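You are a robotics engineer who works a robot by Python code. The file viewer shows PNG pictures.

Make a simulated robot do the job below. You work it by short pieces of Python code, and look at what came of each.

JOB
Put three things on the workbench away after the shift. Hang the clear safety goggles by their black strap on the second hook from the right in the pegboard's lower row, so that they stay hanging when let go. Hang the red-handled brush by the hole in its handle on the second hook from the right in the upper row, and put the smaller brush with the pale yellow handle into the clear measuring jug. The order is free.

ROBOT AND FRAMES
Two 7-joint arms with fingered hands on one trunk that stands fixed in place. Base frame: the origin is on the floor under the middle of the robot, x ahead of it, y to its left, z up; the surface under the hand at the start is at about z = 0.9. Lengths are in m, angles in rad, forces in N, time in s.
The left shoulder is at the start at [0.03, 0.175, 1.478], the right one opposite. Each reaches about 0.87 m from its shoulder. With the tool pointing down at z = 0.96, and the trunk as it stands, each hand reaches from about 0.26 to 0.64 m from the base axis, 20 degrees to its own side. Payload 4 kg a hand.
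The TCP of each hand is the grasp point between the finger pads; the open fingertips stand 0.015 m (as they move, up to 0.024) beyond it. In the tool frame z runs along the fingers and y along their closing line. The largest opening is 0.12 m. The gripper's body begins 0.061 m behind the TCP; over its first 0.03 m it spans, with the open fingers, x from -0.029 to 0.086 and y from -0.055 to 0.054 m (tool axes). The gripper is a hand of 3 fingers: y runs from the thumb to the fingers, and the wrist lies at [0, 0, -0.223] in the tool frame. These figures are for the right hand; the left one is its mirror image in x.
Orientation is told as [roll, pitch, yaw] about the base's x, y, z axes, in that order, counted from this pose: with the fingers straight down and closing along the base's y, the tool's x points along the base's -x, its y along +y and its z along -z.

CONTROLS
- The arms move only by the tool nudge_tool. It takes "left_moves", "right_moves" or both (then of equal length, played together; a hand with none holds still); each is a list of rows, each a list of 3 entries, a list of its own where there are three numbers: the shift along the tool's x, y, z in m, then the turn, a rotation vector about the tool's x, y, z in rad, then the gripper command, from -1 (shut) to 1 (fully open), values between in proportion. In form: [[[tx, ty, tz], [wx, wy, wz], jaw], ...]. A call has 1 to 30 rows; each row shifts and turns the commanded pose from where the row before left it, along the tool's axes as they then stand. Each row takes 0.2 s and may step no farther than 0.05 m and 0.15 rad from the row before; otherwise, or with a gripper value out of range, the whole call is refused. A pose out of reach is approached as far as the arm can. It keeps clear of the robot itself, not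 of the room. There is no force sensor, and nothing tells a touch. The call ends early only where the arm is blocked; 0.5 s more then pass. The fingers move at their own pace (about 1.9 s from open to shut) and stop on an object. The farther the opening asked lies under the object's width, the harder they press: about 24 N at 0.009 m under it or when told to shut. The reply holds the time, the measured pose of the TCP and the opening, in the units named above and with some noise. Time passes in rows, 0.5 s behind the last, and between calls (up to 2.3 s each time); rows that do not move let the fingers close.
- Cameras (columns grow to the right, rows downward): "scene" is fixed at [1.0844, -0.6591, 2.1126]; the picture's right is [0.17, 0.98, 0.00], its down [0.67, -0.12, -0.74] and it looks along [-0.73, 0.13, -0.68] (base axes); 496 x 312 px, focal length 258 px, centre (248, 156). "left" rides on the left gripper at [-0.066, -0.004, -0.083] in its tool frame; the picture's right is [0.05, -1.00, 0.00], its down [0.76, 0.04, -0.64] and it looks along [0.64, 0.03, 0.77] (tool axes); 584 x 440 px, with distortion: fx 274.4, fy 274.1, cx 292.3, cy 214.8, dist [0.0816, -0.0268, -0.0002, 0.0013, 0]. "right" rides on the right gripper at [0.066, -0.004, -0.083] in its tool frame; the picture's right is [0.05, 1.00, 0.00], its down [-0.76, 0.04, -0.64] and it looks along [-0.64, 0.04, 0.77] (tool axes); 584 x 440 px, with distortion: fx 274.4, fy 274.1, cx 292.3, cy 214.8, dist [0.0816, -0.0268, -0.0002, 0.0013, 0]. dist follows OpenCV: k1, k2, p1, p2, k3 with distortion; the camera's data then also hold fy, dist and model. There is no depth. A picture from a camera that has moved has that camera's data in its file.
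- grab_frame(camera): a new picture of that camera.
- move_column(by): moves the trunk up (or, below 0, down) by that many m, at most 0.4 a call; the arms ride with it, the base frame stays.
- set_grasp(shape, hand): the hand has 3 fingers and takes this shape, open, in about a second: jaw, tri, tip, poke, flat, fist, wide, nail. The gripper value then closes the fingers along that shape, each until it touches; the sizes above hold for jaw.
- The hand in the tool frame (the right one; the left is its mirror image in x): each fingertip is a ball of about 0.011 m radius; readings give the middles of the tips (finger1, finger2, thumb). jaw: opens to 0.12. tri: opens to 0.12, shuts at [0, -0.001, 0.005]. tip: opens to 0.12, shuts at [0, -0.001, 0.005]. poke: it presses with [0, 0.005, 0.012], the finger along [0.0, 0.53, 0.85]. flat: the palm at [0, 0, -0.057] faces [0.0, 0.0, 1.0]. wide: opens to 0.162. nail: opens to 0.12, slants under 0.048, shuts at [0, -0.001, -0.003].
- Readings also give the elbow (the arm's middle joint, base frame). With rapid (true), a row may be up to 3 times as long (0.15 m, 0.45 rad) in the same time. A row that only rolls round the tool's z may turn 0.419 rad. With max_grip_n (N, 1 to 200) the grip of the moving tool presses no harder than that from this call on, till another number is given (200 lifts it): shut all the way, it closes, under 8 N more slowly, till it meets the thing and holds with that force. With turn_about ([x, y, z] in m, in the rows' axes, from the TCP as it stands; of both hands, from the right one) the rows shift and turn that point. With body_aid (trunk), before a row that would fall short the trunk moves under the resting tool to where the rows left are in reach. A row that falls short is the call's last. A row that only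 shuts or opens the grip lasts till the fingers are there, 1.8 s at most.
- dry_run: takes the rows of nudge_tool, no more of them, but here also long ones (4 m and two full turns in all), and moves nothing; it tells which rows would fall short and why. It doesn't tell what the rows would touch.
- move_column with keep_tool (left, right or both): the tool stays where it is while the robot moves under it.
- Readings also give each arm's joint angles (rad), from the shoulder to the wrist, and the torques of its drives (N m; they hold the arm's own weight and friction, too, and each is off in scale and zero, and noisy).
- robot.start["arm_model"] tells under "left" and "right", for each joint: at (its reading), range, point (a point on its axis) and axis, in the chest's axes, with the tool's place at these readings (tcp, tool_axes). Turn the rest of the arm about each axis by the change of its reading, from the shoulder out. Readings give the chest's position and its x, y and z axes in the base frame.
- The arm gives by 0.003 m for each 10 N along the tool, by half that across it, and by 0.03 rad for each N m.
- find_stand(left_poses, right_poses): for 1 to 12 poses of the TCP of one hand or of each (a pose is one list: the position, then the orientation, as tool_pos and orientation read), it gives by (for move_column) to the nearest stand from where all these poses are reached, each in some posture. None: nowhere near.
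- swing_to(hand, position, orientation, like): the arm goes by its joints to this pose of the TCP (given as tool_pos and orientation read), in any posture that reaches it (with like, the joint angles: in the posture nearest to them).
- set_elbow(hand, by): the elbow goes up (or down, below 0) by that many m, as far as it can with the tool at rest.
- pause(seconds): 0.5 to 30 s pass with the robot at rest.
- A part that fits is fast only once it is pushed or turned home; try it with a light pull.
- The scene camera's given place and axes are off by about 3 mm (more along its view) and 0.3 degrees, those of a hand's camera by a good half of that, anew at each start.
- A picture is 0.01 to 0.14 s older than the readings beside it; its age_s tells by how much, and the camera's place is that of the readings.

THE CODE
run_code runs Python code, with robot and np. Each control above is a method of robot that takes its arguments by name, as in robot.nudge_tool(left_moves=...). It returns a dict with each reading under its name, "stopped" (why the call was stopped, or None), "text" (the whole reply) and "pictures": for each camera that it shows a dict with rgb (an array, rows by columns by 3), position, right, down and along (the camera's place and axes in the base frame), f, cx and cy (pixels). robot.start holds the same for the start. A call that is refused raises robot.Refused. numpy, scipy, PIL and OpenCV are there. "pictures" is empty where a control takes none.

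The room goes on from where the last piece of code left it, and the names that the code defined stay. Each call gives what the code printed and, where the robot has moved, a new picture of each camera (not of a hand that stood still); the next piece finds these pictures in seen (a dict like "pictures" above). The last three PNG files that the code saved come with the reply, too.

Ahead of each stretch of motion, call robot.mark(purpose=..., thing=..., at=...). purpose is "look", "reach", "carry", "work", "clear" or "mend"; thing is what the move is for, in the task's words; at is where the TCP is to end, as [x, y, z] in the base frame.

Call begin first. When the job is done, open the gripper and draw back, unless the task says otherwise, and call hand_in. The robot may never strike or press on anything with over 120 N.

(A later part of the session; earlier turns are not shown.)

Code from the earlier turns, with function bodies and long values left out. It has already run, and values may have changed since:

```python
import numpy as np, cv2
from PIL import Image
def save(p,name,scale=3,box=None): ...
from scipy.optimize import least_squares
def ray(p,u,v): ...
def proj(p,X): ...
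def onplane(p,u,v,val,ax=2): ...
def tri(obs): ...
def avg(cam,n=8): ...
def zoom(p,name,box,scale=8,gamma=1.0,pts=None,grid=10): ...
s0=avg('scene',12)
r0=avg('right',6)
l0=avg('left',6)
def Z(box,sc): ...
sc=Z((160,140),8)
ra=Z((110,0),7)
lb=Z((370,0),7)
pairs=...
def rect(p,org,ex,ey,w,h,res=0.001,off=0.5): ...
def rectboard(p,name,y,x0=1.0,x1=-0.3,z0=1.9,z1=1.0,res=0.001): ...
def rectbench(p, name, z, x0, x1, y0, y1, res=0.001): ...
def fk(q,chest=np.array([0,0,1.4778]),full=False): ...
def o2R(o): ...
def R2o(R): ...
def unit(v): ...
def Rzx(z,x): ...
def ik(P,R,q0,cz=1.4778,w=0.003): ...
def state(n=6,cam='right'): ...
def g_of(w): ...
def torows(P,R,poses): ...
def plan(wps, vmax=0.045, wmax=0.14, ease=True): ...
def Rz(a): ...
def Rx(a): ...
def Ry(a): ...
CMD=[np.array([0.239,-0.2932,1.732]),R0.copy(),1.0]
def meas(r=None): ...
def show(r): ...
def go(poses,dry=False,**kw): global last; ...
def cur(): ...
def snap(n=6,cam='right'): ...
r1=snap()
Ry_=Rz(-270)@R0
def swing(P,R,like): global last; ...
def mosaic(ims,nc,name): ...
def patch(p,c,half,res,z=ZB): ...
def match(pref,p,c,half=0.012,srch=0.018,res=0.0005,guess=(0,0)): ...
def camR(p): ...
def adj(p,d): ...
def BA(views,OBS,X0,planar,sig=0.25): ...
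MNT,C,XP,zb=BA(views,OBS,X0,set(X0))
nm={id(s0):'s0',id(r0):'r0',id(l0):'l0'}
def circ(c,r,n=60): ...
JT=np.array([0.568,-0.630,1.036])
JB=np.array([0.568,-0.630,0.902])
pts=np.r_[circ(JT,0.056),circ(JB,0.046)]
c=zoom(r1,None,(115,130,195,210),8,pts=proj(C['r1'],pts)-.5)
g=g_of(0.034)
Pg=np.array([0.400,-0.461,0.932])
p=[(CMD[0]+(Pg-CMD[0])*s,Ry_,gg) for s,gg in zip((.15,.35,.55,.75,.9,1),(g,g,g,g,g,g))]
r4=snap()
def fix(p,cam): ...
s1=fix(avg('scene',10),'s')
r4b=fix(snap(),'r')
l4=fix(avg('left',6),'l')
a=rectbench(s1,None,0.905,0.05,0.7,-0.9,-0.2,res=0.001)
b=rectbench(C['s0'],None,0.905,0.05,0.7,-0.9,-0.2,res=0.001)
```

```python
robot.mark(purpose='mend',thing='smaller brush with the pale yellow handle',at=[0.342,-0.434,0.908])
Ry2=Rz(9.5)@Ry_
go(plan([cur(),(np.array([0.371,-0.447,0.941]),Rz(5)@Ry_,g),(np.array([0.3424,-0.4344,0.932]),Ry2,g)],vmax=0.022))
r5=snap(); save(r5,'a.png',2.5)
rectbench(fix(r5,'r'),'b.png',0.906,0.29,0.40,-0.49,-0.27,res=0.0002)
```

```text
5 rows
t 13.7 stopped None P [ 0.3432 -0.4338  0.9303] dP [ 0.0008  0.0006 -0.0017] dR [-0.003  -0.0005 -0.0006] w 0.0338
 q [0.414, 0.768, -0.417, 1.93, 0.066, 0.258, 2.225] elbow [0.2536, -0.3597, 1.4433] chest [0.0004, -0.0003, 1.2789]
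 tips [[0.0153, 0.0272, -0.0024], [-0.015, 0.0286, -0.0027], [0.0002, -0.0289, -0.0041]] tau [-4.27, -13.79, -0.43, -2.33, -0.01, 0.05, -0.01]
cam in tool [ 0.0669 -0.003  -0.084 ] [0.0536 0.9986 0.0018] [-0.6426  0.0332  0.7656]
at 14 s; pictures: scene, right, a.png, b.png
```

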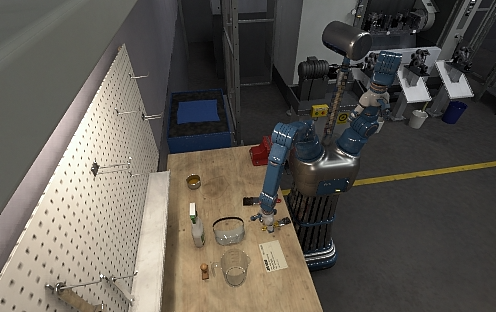

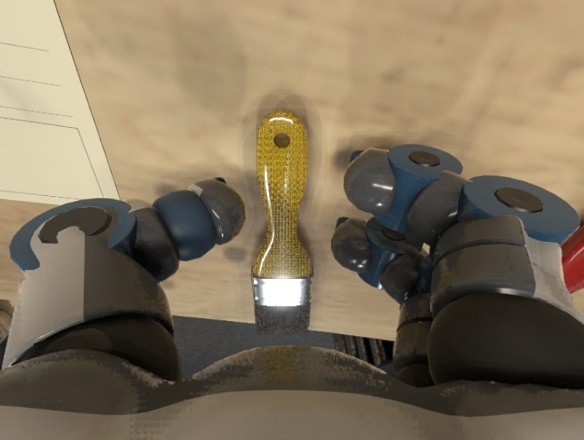

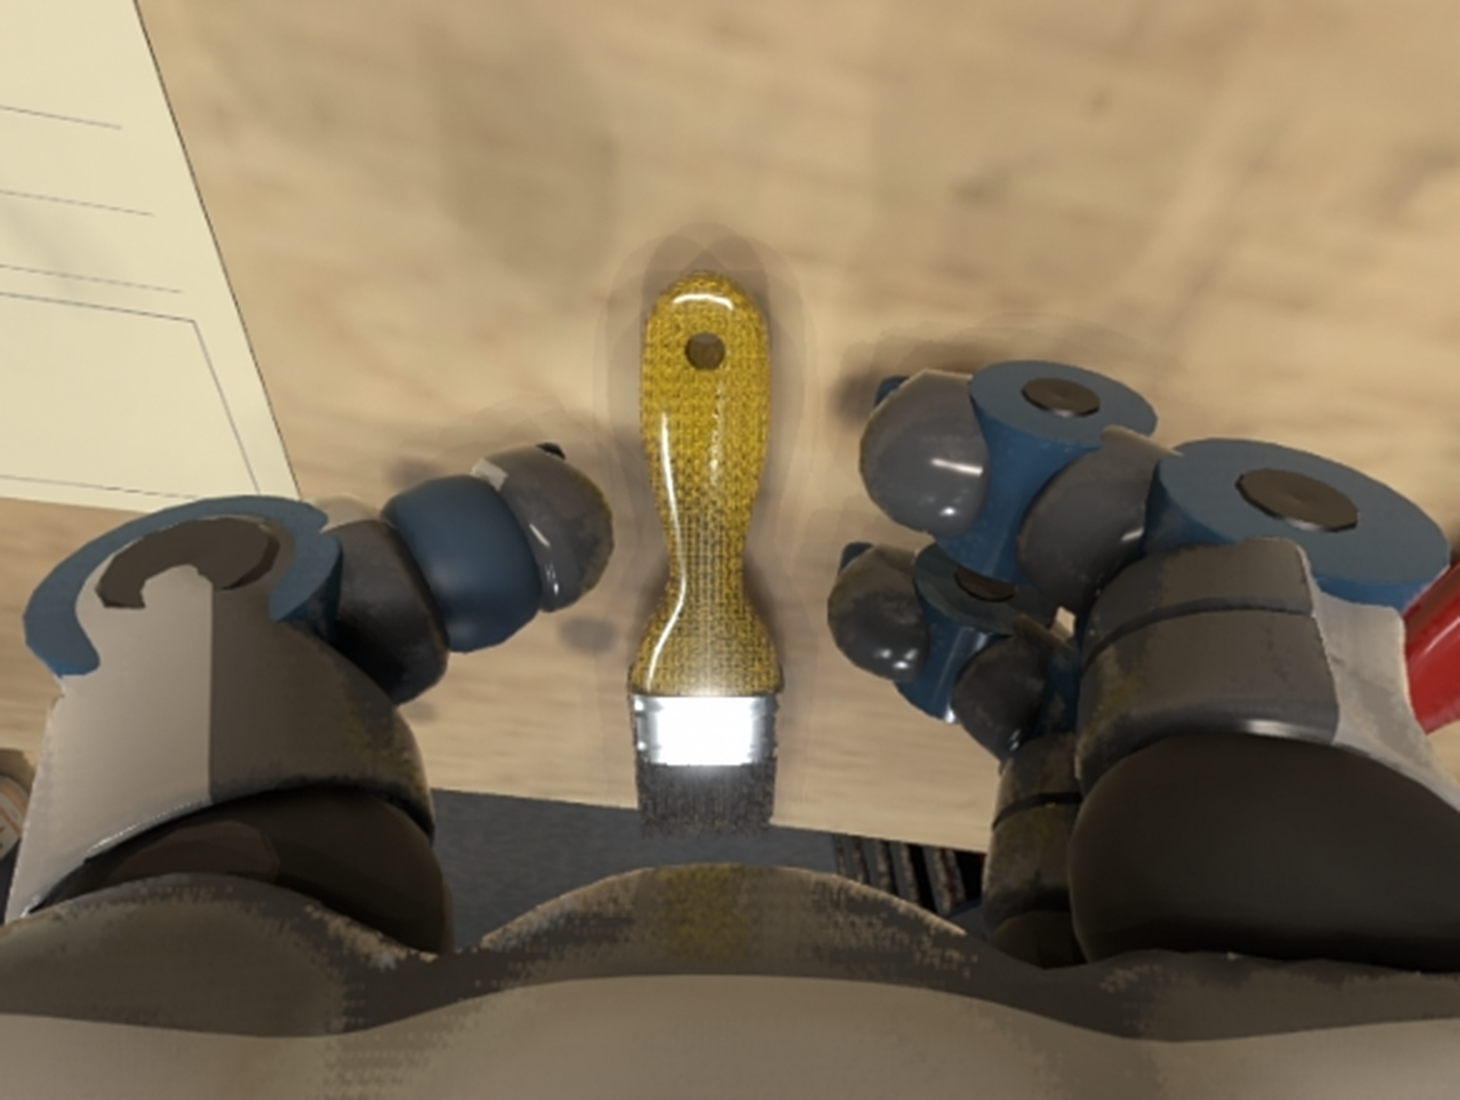

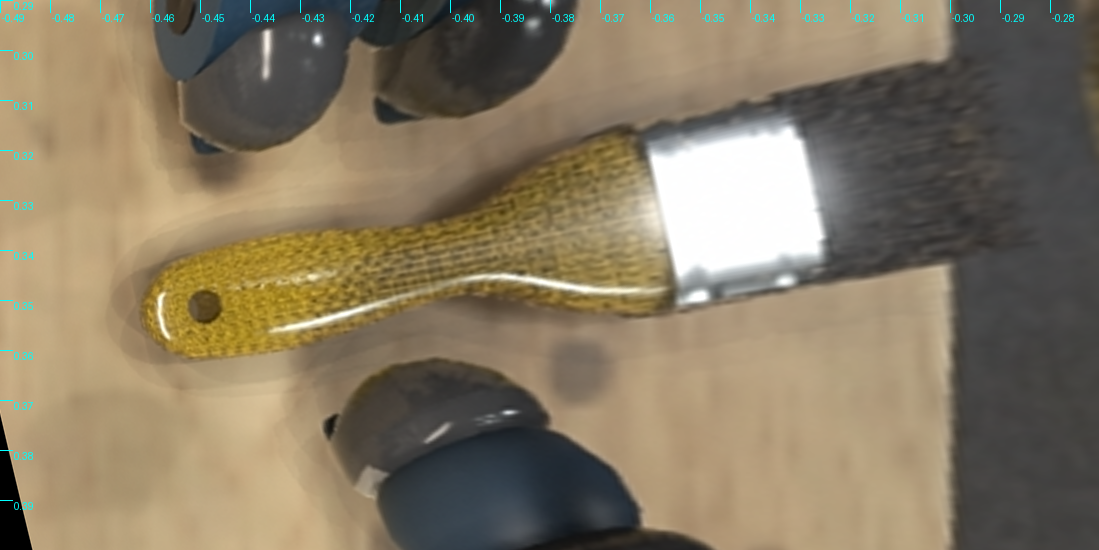

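```python
robot.mark(purpose='reach',thing='smaller brush with the pale yellow handle',at=[0.347,-0.434,0.909])
Ry3=Rz(11)@Ry_
Pg=np.array([0.3468,-0.434,0.9092])
go([(Pg+[-0.001,0,0.014],Ry3,g),(Pg+[0,0,0.006],Ry3,g),(Pg+[0,0,0.001],Ry3,g),(Pg,Ry3,g),(Pg,Ry3,-1)],max_grip_n=15)
r6=snap(); save(r6,'a.png',2.5)
```

```text
5 rows
t 16.4 stopped None P [ 0.3471 -0.4335  0.9082] dP [ 0.0003  0.0005 -0.001 ] dR [-0.0029 -0.0006 -0.0028] w 0.0153
 q [0.445, 0.833, -0.391, 1.887, 0.07, 0.234, 2.203] elbow [0.2702, -0.3645, 1.4222] chest [0.0003, -0.0002, 1.2789]
 tips [[0.0148, 0.0177, -0.0026], [-0.0158, 0.0171, -0.0033], [0.0003, -0.0195, -0.0049]] tau [-4.65, -14.45, -0.62, -2.07, -0.06, -0.06, 0.0]
cam in tool [ 0.0671 -0.0029 -0.0814] [0.0557 0.9984 0.0017] [-0.6424  0.0346  0.7656]
at 16 s; pictures: scene, right, a.png
```

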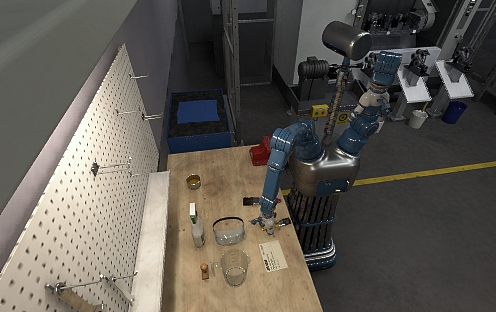

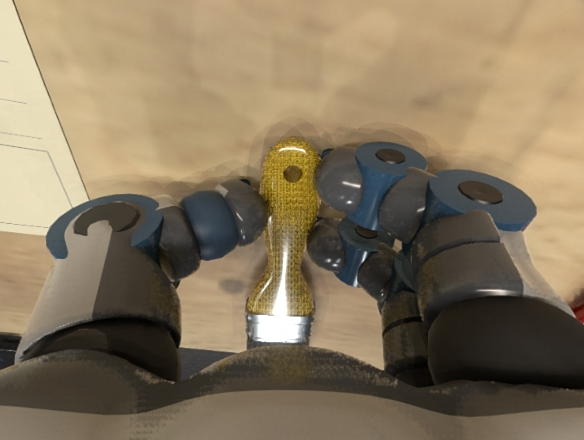

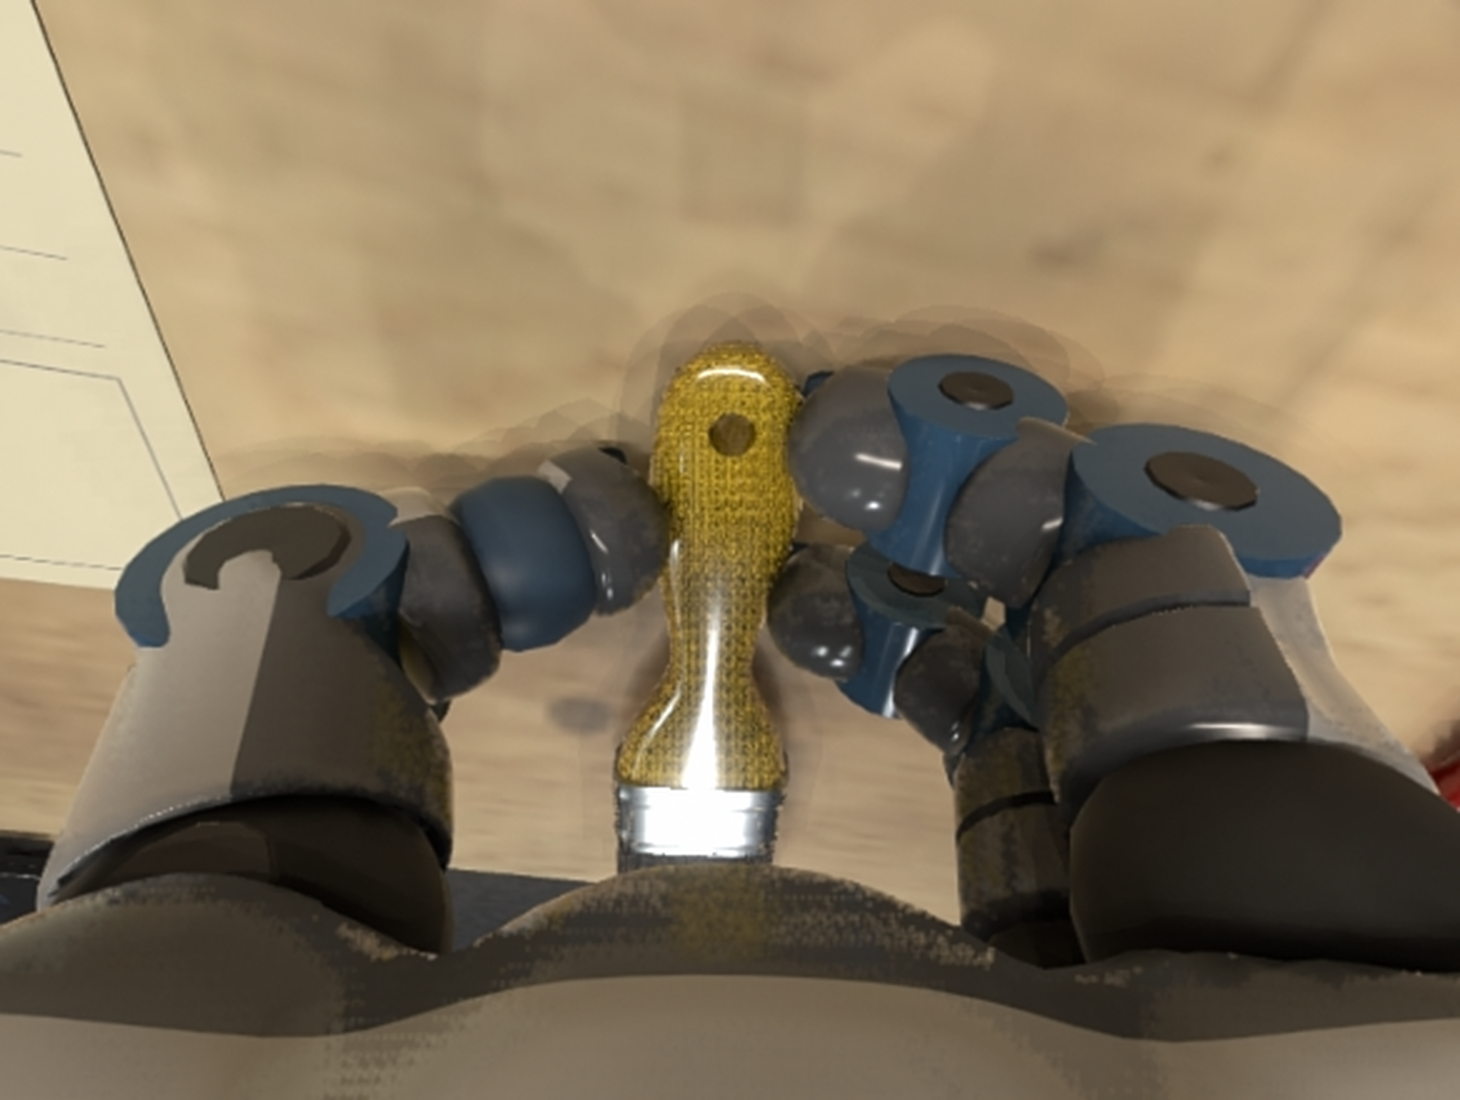

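```python
robot.mark(purpose='carry',thing='smaller brush with the pale yellow handle',at=[0.59,-0.646,1.075])
go([(Pg+[0,0,z],Ry3,-1) for z in (0.006,0.014,0.024,0.038,0.05)])
r7=snap(); save(r7,'a.png',2.5); s2=fix(avg('scene',6),'s'); zoom(s2,'b.png',(220,170,320,270),9)
```

```text
5 rows
t 17.8 stopped None P [ 0.3474 -0.4354  0.9595] dP [ 0.0006 -0.0014  0.0003] dR [-0.0035 -0.0027 -0.0028] w 0.0109
 q [0.36, 0.707, -0.456, 1.946, 0.065, 0.312, 2.21] elbow [0.2489, -0.3463, 1.4618] chest [0.0003, -0.0002, 1.2789]
 tips [[0.0154, 0.0137, -0.0033], [-0.0158, 0.0146, -0.0044], [-0.0005, -0.0171, -0.0047]] tau [-4.28, -13.37, -0.53, -2.66, -0.05, 0.05, 0.0]
cam in tool [ 0.0645 -0.003  -0.0823] [ 0.0543  0.9985 -0.0021] [-0.6433  0.0365  0.7649]
at 18 s; pictures: scene, right, a.png, b.png
```

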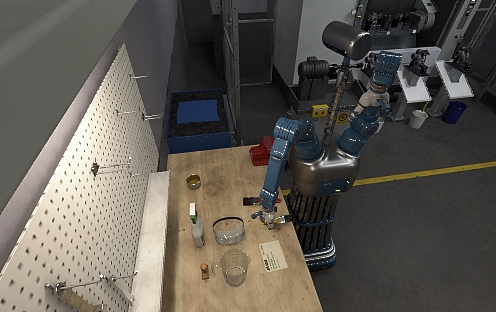

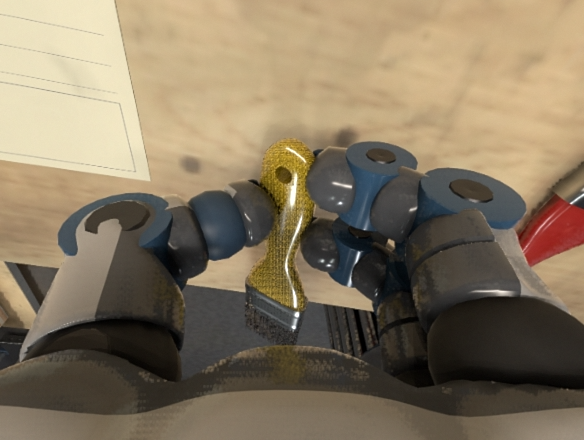

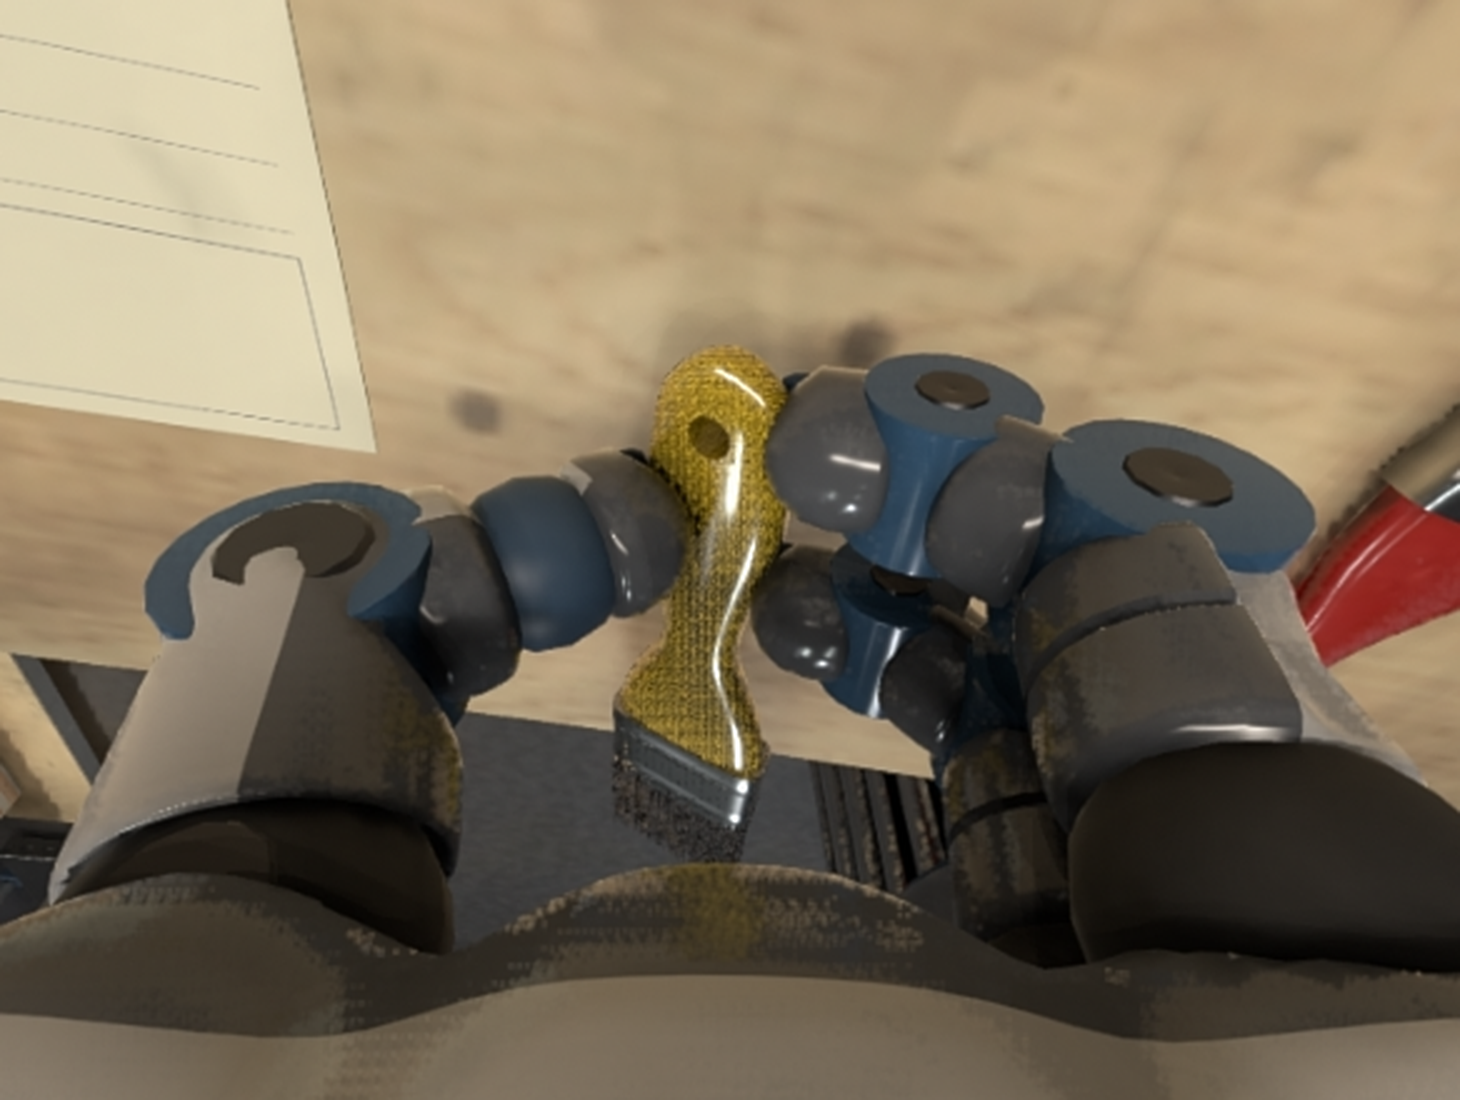

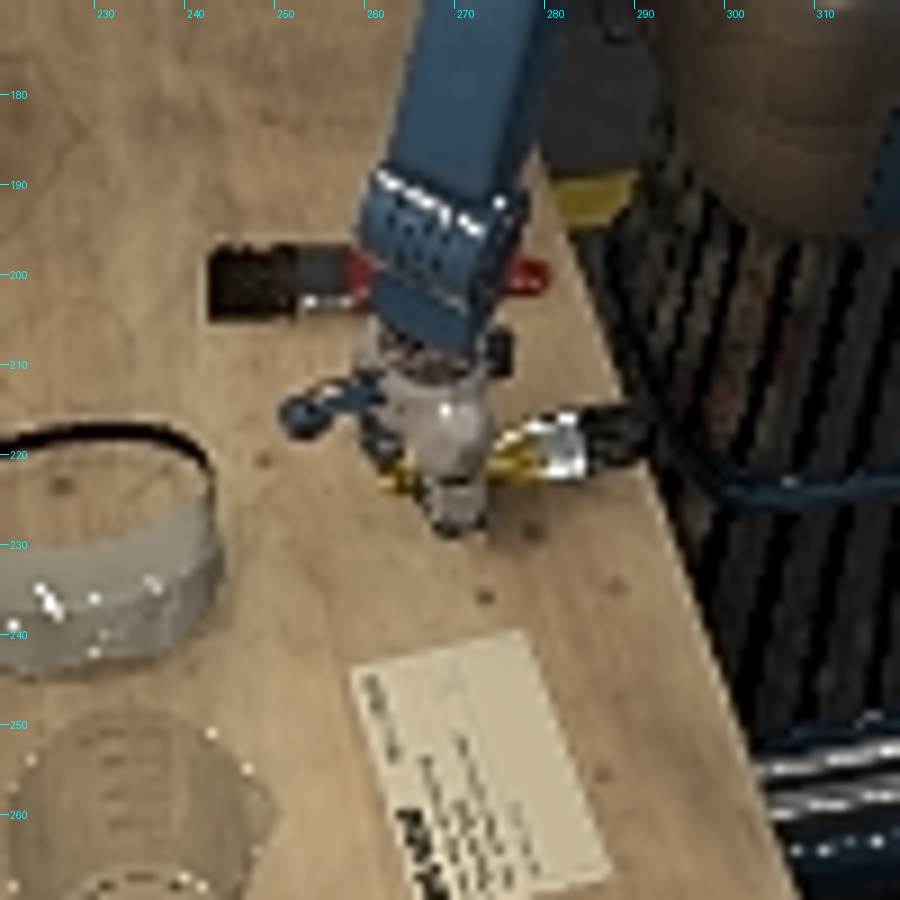

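```python
r7b=snap()
a=zoom(r7,None,(220,120,350,360),5);b=zoom(r7b,None,(220,120,350,360),5);mosaic([a,b],2,'a.png')
print(np.abs(r7['rgb']-r7b['rgb'])[130:350,230:330].mean())
f7=fix(r7b,'r')
print('bristle end',tri([(f7,272,339),(s2,*Z((220,170),9)(648,432))]))
print('ferrule',tri([(f7,275,301),(s2,*Z((220,170),9)(543,448))]))
for o in ([(f7,272,339),(s2,*Z((220,170),9)(648,432))],[(f7,275,301),(s2,*Z((220,170),9)(543,448))]):
    print(CMD[1].T@(tri(o)[0]-CMD[0]))
```

```text
cam in tool [ 0.0645 -0.003  -0.0823] [ 0.0543  0.9985 -0.0021] [-0.6433  0.0365  0.7649]
3.0836818181818186
bristle end (array([ 0.3288, -0.2896,  0.9378]), [array([-1.37, -1.37]), array([-0.01, -0.28])])
ferrule (array([ 0.3388, -0.3579,  0.9504]), [array([-0.09, -0.1 ]), array([ 0.  , -0.01])])
[-0.1452 -0.0098  0.0214]
[-0.0762 -0.0067  0.0088]
at 18 s; pictures: a.png
```

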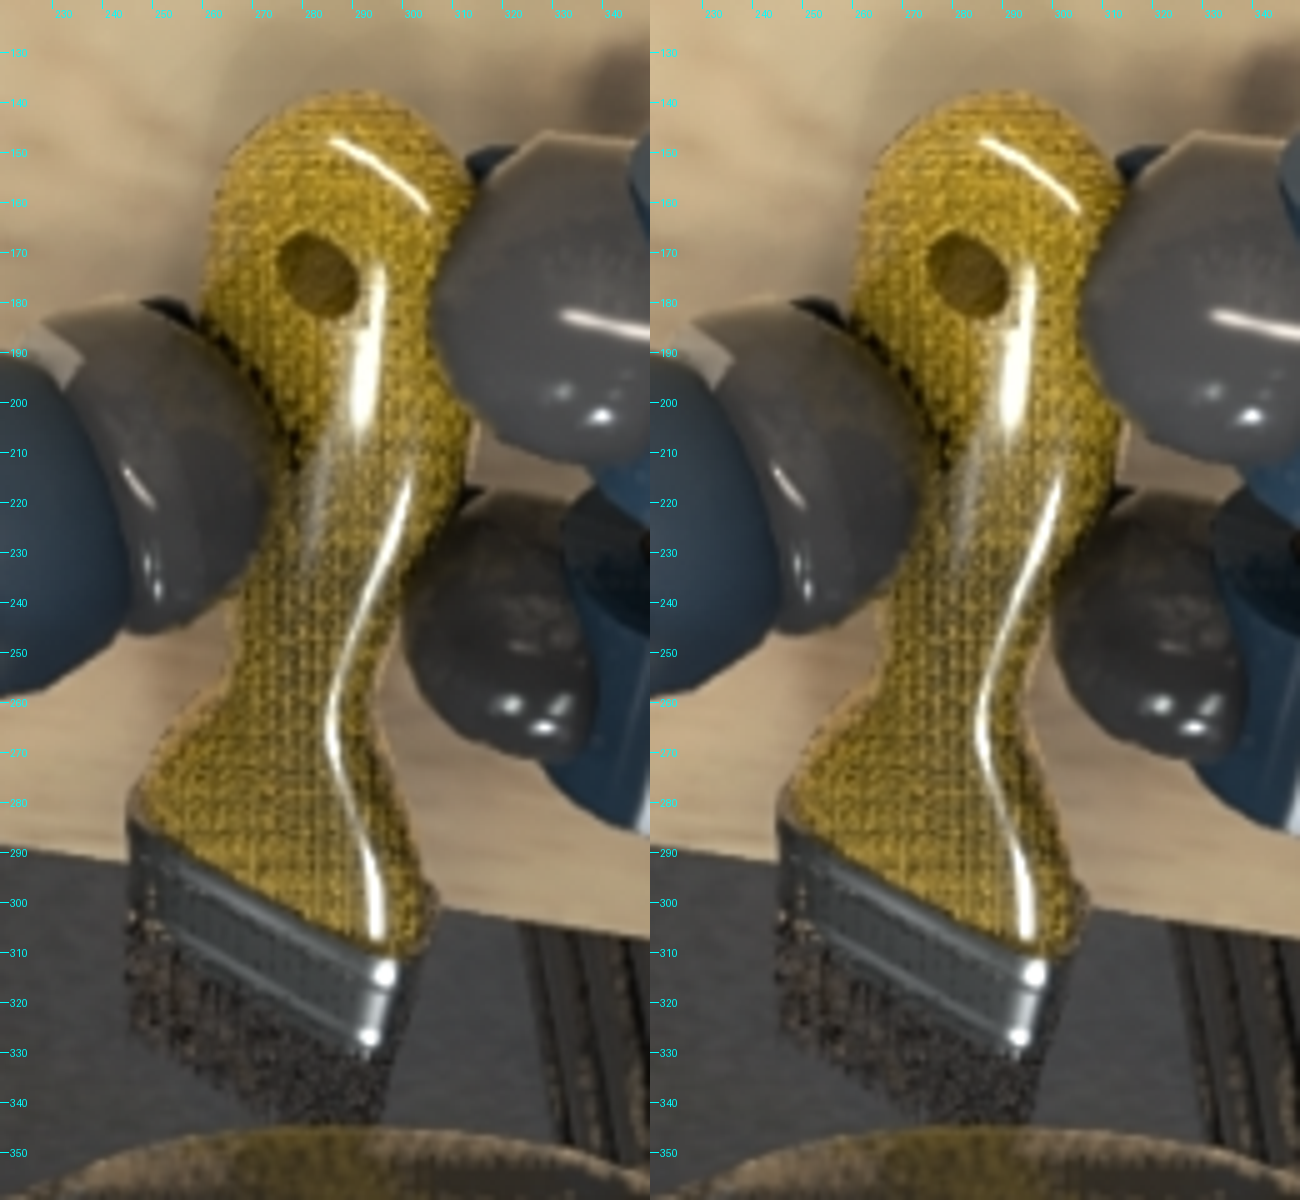

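```python
def Raz(az,phi):
    a=np.radians(az);f=np.radians(phi);hh=np.array([np.cos(a),np.sin(a),0])
    return Rzx(hh*np.cos(f)+np.array([0,0,-np.sin(f)]),hh*np.sin(f)+np.array([0,0,np.cos(f)]))
Bt=np.array([-0.148,-0.010,0.022]); JC=np.array([0.568,-0.628,0])
hj=np.array([np.cos(np.radians(-40)),np.sin(np.radians(-40)),0])
R3=Raz(-40,27); P3=JC-0.008*hj+[0,0,1.062]-R3@Bt
W=[cur(),(np.array([0.42,-0.495,1.11]),Raz(-62,58),-1),(np.array([0.535,-0.595,1.208]),Raz(-45,33),-1),(P3,R3,-1)]
p=plan(W,vmax=0.035,wmax=0.11)
for P,R,_ in p: 
    b=P+R@Bt; print(P,b,round(np.linalg.norm((b-JC)[:2]),3))
R4=Raz(-40,30); P4=JC-0.024*hj+[0,0,0.918]-R4@Bt; print(P4)
o=go(p+[(P4,R4,-1)],dry=True)
```

```text
[ 0.3517 -0.4379  0.9765] [ 0.3295 -0.2927  0.9463] 0.411
[ 0.3614 -0.4457  1.0044] [ 0.3334 -0.3051  0.9607] 0.399
[ 0.3728 -0.4552  1.0311] [ 0.3397 -0.3205  0.9741] 0.383
[ 0.3857 -0.466   1.0565] [ 0.3481 -0.3387  0.9867] 0.363
[ 0.3998 -0.4779  1.0804] [ 0.3586 -0.3593  0.9984] 0.341
[ 0.4149 -0.4907  1.1029] [ 0.371  -0.3819  1.0095] 0.315
[ 0.4322 -0.5051  1.126 ] [ 0.387  -0.4063  1.0226] 0.286
[ 0.4511 -0.5207  1.1493] [ 0.4061 -0.431   1.0379] 0.255
[ 0.4712 -0.5373  1.171 ] [ 0.427  -0.4567  1.0525] 0.222
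[ 0.4925 -0.5555  1.1898] [ 0.45   -0.4845  1.0647] 0.186
[ 0.5155 -0.5761  1.2036] [ 0.4756 -0.5156  1.0723] 0.145
[ 0.5393 -0.5994  1.208 ] [ 0.5029 -0.5494  1.0714] 0.102
[ 0.562  -0.6246  1.2076] [ 0.5282 -0.5797  1.0685] 0.063
[ 0.5835 -0.6506  1.2054] [ 0.5524 -0.6105  1.0643] 0.023
[ 0.5919 -0.6611  1.2039] [ 0.5619 -0.6229  1.062 ] 0.008
[ 0.5853 -0.6556  1.0572]
16 rows: every row is in reach
right fingertips at the last pose, as now bent (base frame): [[0.58, -0.669, 1.073], [0.567, -0.66, 1.045], [0.593, -0.64, 1.06]]
at 18 s; pictures: scene
```

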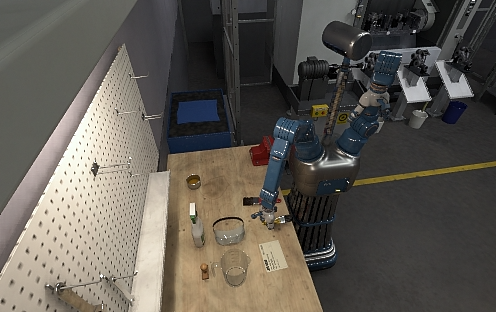

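```python
go(p); r8=snap(); save(r8,'a.png',2.5); s3=fix(avg('scene',6),'s'); f8=fix(r8,'r')
JT=np.array([0.568,-0.628,1.040])
zoom(s3,'b.png',(190,190,290,295),9,pts=proj(s3,np.r_[circ(JT,0.058),[CMD[0]+CMD[1]@Bt]])-.5)
zoom(r8,'c.png',(170,180,420,380),5,pts=proj(f8,np.r_[circ(JT,0.058),[CMD[0]+CMD[1]@Bt]])-.5)
```

```text
15 rows
t 21.3 stopped None P [ 0.592  -0.6615  1.2052] dP [ 0.0001 -0.0004  0.0013] dR [-0.0035  0.0036 -0.0033] w 0.0
 q [0.243, 0.757, -0.731, 1.351, -0.569, -0.234, 2.313] elbow [0.2664, -0.3286, 1.4598] chest [0.0003, 0.0, 1.2787]
 tips [[0.0152, 0.007, -0.0017], [-0.0145, 0.0072, -0.0018], [-0.0005, -0.0104, -0.0055]] tau [-5.5, -15.68, -2.48, -6.2, 0.2, -0.93, -0.05]
cam in tool [ 0.0642 -0.004  -0.0828] [0.0535 0.9986 0.002 ] [-0.6422  0.0329  0.7658]
at 21 s; pictures: scene, right, a.png, b.png, c.png
```

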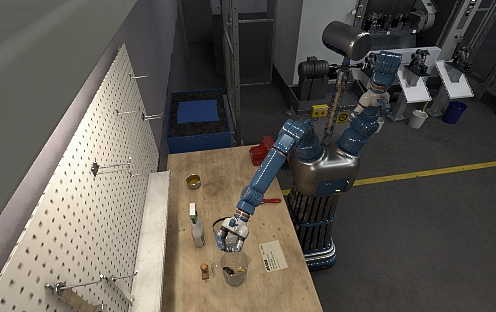

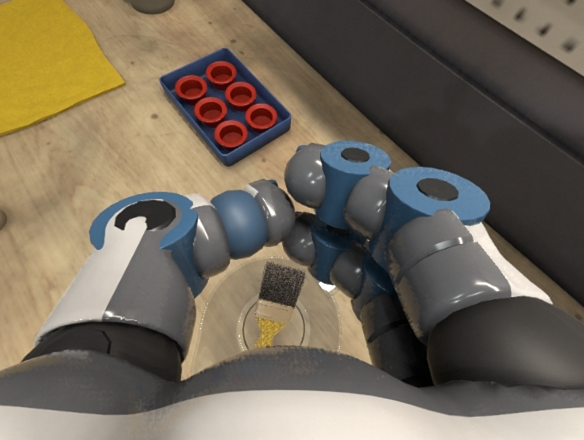

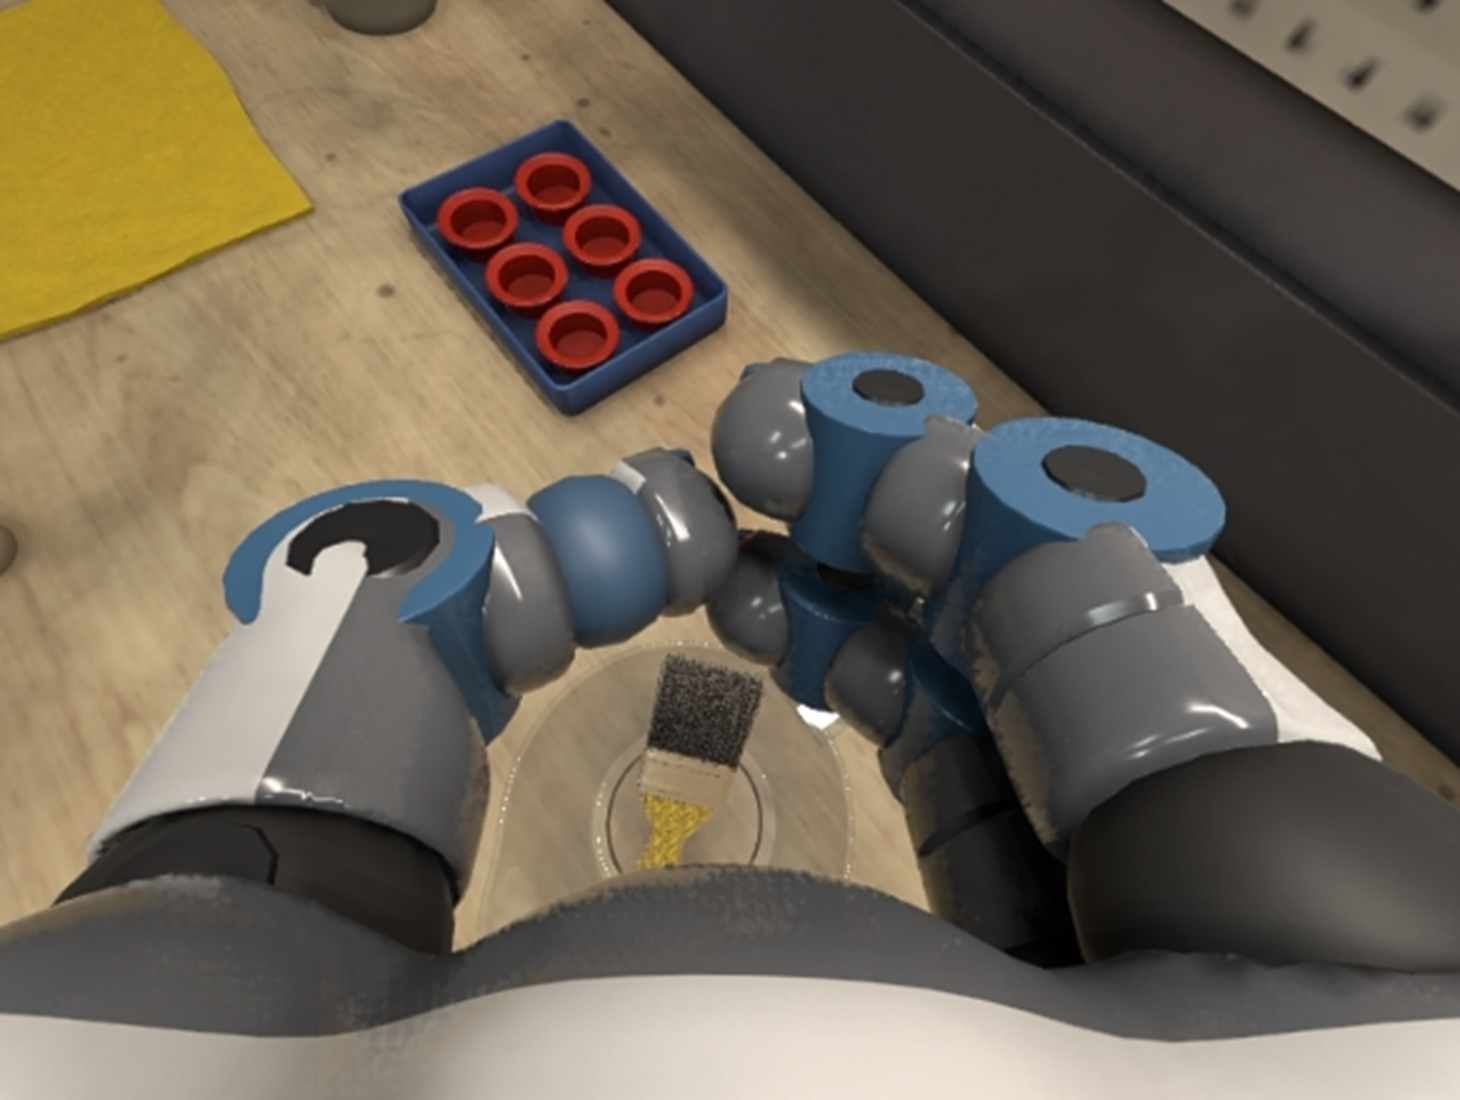

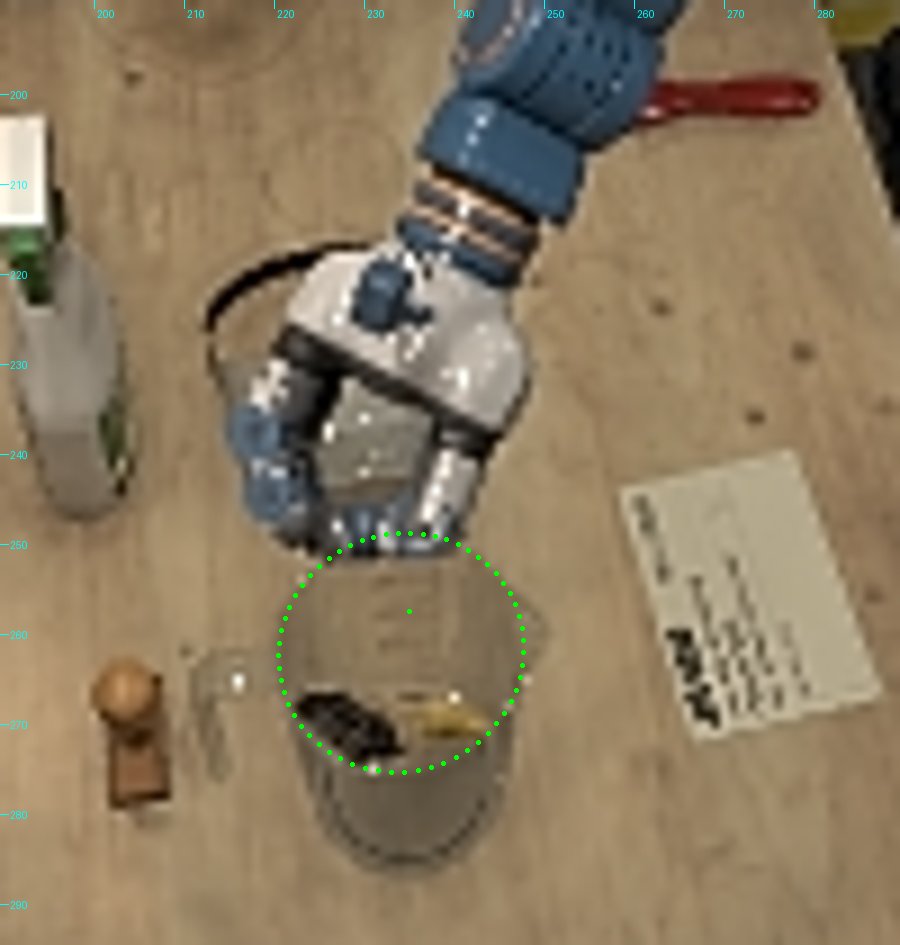

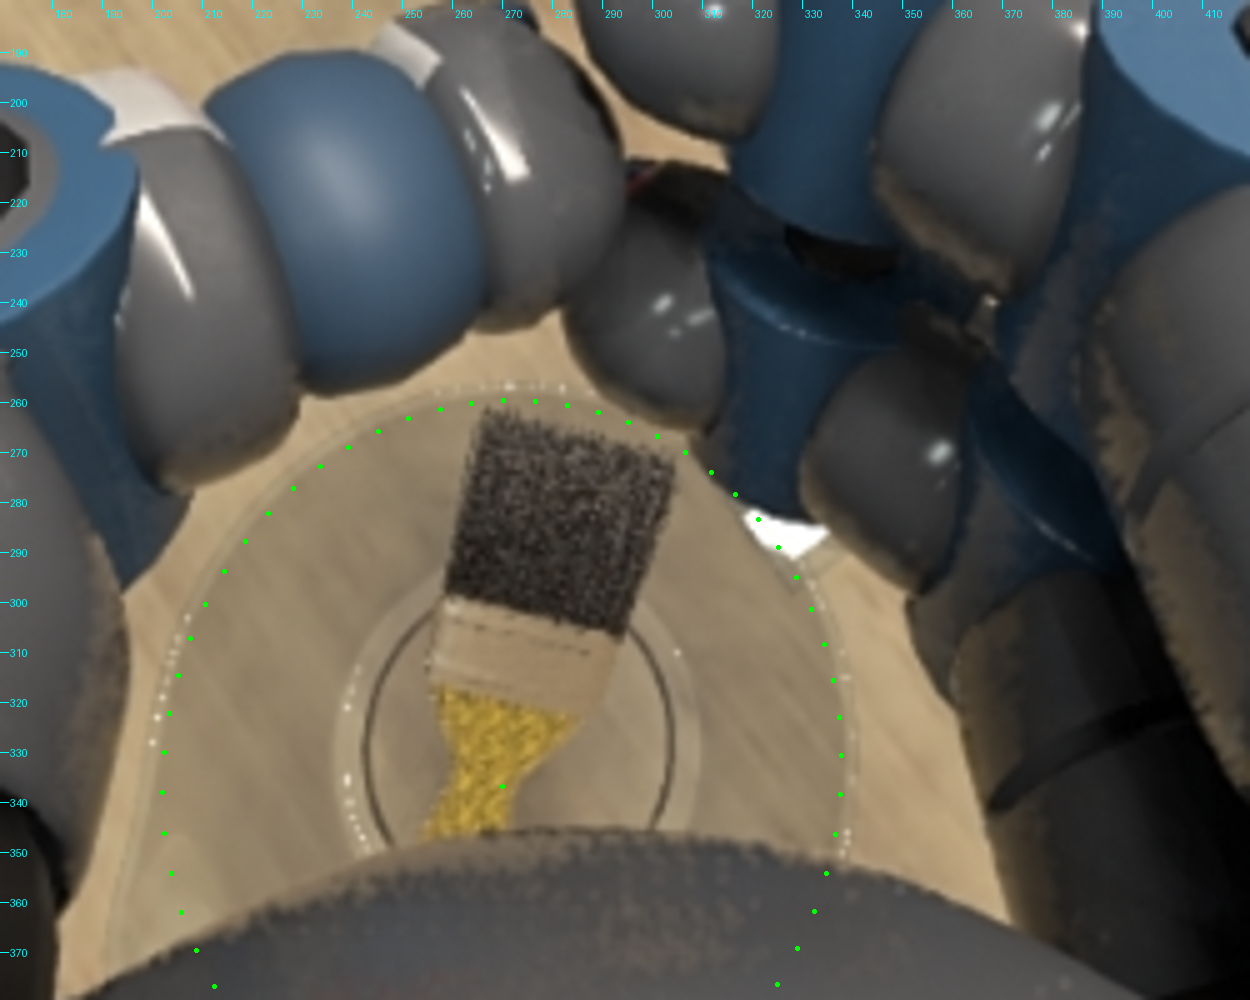

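```python
sb=Z((190,190),9)
X,e=tri([(f8,286,266),(s3,*sb(312,712))]); print('bristle top',X,e,np.linalg.norm((X-JC)[:2]))
X,e=tri([(f8,271,320),(s3,*sb(415,718))]); print('ferrule',X,e,np.linalg.norm((X-JC)[:2]))
X=onplane(s3,*sb(488,726),0.91); print('handle end if on floor',X,np.linalg.norm((X-JC)[:2]))
rc=Z((275,130),11)
print('near end',tri([(C['r0'],*ra(594,335)),(C['r2'],*rc(520,255))]))
print('far end',tri([(C['r0'],*ra(183,318)),(C['r2'],*rc(627,920))]))
ims=[]
for z in (0.93,0.94,0.95):
    ch=[np.array(rectbench(C[k],None,z,0.24,0.44,-0.74,-0.52,res=0.0004)).mean(2) for k in ('s0','r1','r2')]
    ims.append(Image.fromarray(np.stack(ch,2).astype(np.uint8)))
ims+=[rectbench(C[k],None,0.942,0.24,0.44,-0.74,-0.52,res=0.0004) for k in ('s0','r1','r2')]
mosaic(ims,3,'a.png')
print('red hole',tri([(C['r2'],506/2.5,42/2.5),(C['l0'],*lb(175,389))]))
```

```text
bristle top [ 0.5987 -0.6703  1.0548] [array([ 2.53, -1.23]), array([0.61, 0.07])] 0.052245087007448295
ferrule [ 0.5753 -0.6277  0.9809] [array([-2.66,  1.94]), array([-0.76,  0.07])] 0.007275760462205465
handle end if on floor [ 0.5542 -0.5855  0.91  ] 0.04469410200445294
near end (array([ 0.3341, -0.5548,  0.936 ]), [array([-0.04,  0.09]), array([-0.12, -0.06])])
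far end (array([ 0.3404, -0.7095,  0.9363]), [array([-0.02,  0.1 ]), array([-0.11, -0.04])])
red hole (array([ 0.1847, -0.3211,  0.9157]), [array([ 0.07, -0.04]), array([0.  , 0.05])])
at 21 s; pictures: a.png
```

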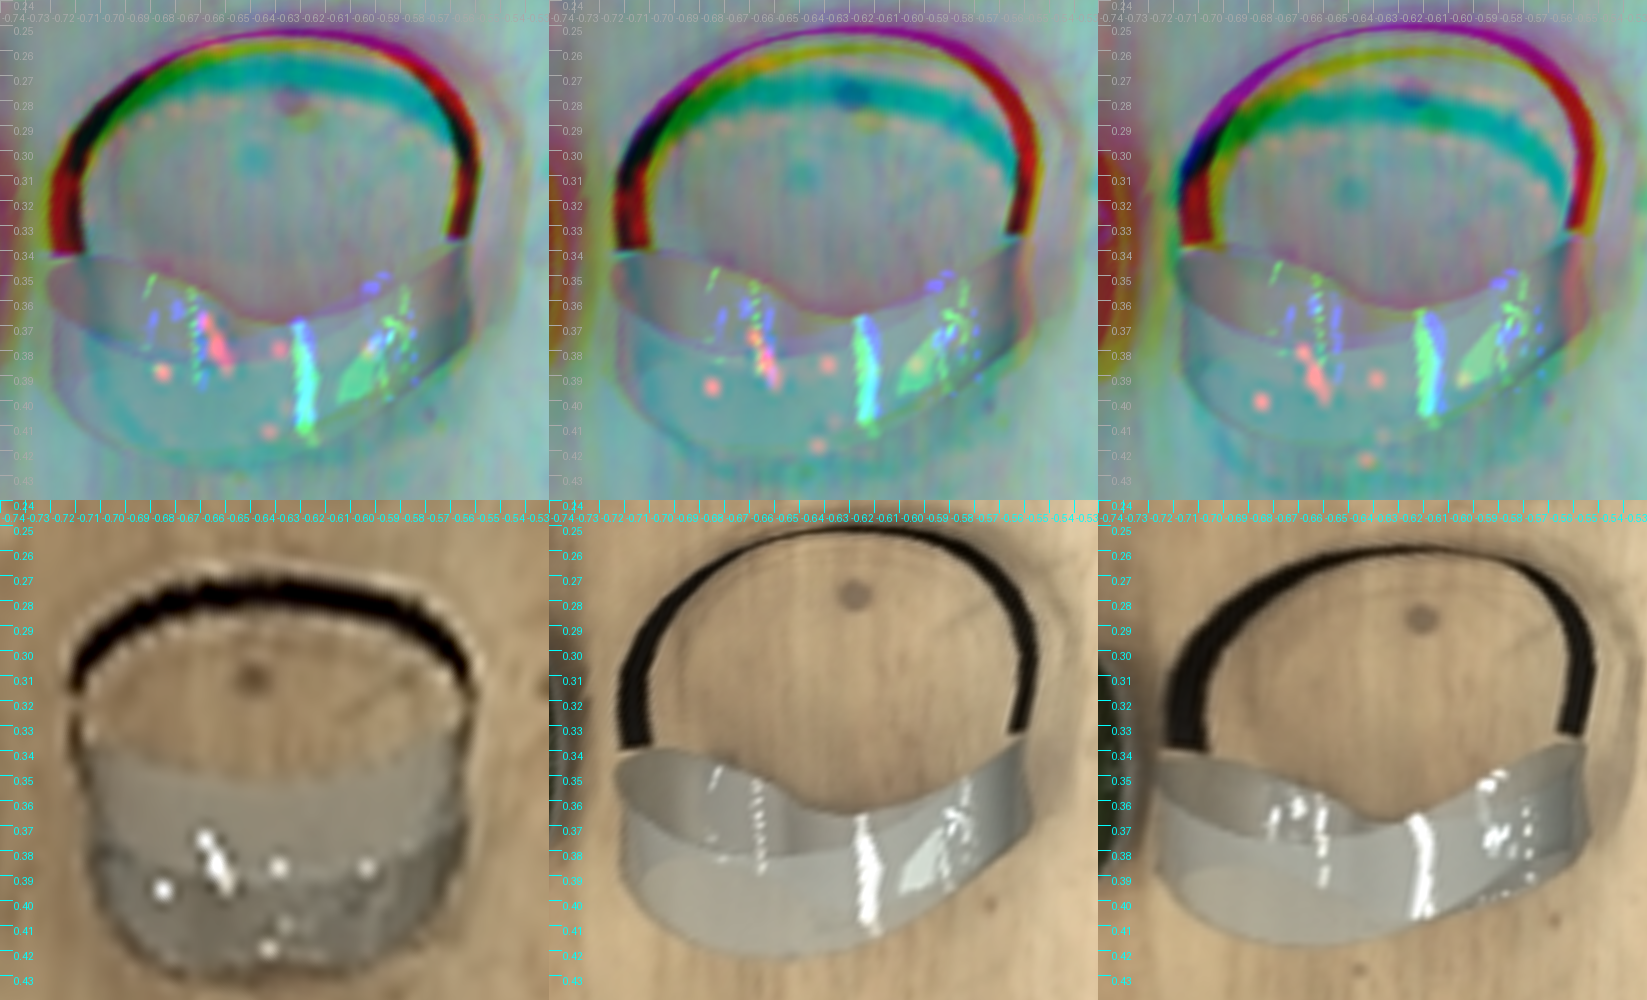

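```python
from scipy import ndimage as ndi
def strap_pts(par,a,s):
    cx,cy,ax,ay,yaw,z0,sl,hw=par
    u=-ax*np.cos(a); v=ay*np.sin(a)
    c,s_=np.cos(yaw),np.sin(yaw)
    return np.stack([cx+c*u-s_*v,cy+s_*u+c*v,z0+sl*u+hw*s],1)
def dark(p):
    g=p['rgb'].mean(2); return g
A,Sg=np.meshgrid(np.radians(np.linspace(-95,95,120)),np.linspace(-1,1,9));A=A.ravel();Sg=Sg.ravel()
# centre-line fit: darkness-weighted centroid across the band in each picture
def centre_obs(p,par):
    out=[]
    g=p['rgb'].mean(2)
    for a in np.radians(np.arange(-90,91,6)):
        X=strap_pts(par,np.array([a-.02,a,a+.02]),0); uv=proj(p,X); t=unit(uv[2]-uv[0]); n=np.array([-t[1],t[0]])
        s=np.linspace(-6,6,49); q=uv[1]+s[:,None]*n-.5
        if q.min()<0 or q[:,0].max()>g.shape[1]-1: continue
        v=ndi.map_coordinates(g,[q[:,1],q[:,0]],order=1); bg=min(v[:4].mean(),v[-4:].mean())
        if v.min()>0.6*bg or bg<70: continue
        w=np.clip(bg*0.85-v,0,None); out.append((a,uv[1]+n*(w@s)/w.sum(),n,np.clip(bg-v,0,None).sum()*.25/(bg-18)))
    return out
par=np.array([0.32,-0.632,0.066,0.08,0.04,0.931,0.22,0.0075])
for it in range(3):
    ob={k:centre_obs(C[k],par) for k in ('s0','r0','r1','r2','l0','l1')}
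    def f(x):
        pr=np.r_[x,0.0075];r=[]
        for k,o in ob.items():
            if o: 
                uv=np.atleast_2d(proj(C[k],strap_pts(pr,np.array([i[0] for i in o]),0))); r+=[(u-i[1])@i[2] for u,i in zip(uv,o)]
        r+=list((strap_pts(pr,np.radians([103,-103.]),0)[:,2]-0.936)*500)
        r.append((x[4]-0.04)*100)
        return np.array(r)
    s=least_squares(f,par[:7],loss='soft_l1',f_scale=0.3,x_scale=0.01);par[:7]=s.x;print(par,np.std(s.fun),{k:len(o) for k,o in ob.items()})
for k in ('s0','r2'):
    for a,uv,n,w in ob[k][::4]:
        e=proj(C[k],strap_pts(par,np.array([a,a]),np.array([-1,1]))); print(k,round(np.degrees(a)),'seen width px',round(w,2),'model',round(abs((e[1]-e[0])@n),2))
print(strap_pts(par,np.radians([0,30,45,60,75,90,103]),0))
```

```text
[ 0.3093 -0.6332  0.0547  0.0795  0.0289  0.931   0.3812  0.0075] 0.34310343111199665 {'s0': 28, 'r0': 29, 'r1': 31, 'r2': 31, 'l0': 15, 'l1': 10}
[ 0.3106 -0.633   0.056   0.0797  0.0253  0.931   0.3836  0.0075] 0.32183245148440154 {'s0': 30, 'r0': 29, 'r1': 31, 'r2': 31, 'l0': 17, 'l1': 12}
[ 0.3108 -0.633   0.0563  0.0799  0.0274  0.931   0.3803  0.0075] 0.31929692860735476 {'s0': 29, 'r0': 29, 'r1': 31, 'r2': 31, 'l0': 16, 'l1': 12}
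s0 -84 seen width px 1.15 model 0.47
s0 -60 seen width px 2.05 model 1.29
s0 -36 seen width px 2.39 model 1.51
s0 -12 seen width px 2.01 model 1.58
s0 12 seen width px 2.46 model 1.59
s0 36 seen width px 2.14 model 1.56
s0 60 seen width px 2.63 model 1.41
s0 84 seen width px 1.2 model 0.72
r2 -90 seen width px 4.85 model 4.11
r2 -66 seen width px 4.76 model 3.49
r2 -42 seen width px 4.06 model 2.69
r2 -18 seen width px 2.27 model 1.78
r2 6 seen width px 1.93 model 0.67
r2 30 seen width px 2.06 model 0.76
r2 54 seen width px 3.62 model 2.44
r2 78 seen width px 4.81 model 3.59
[[ 0.2545 -0.6346  0.9096]
 [ 0.261  -0.5944  0.9125]
 [ 0.2695 -0.5777  0.9159]
 [ 0.2808 -0.5647  0.9203]
 [ 0.2941 -0.5563  0.9255]
 [ 0.3086 -0.5532  0.931 ]
 [ 0.3213 -0.5549  0.9358]]
at 21 s; pictures: none, as the robot has not moved
```

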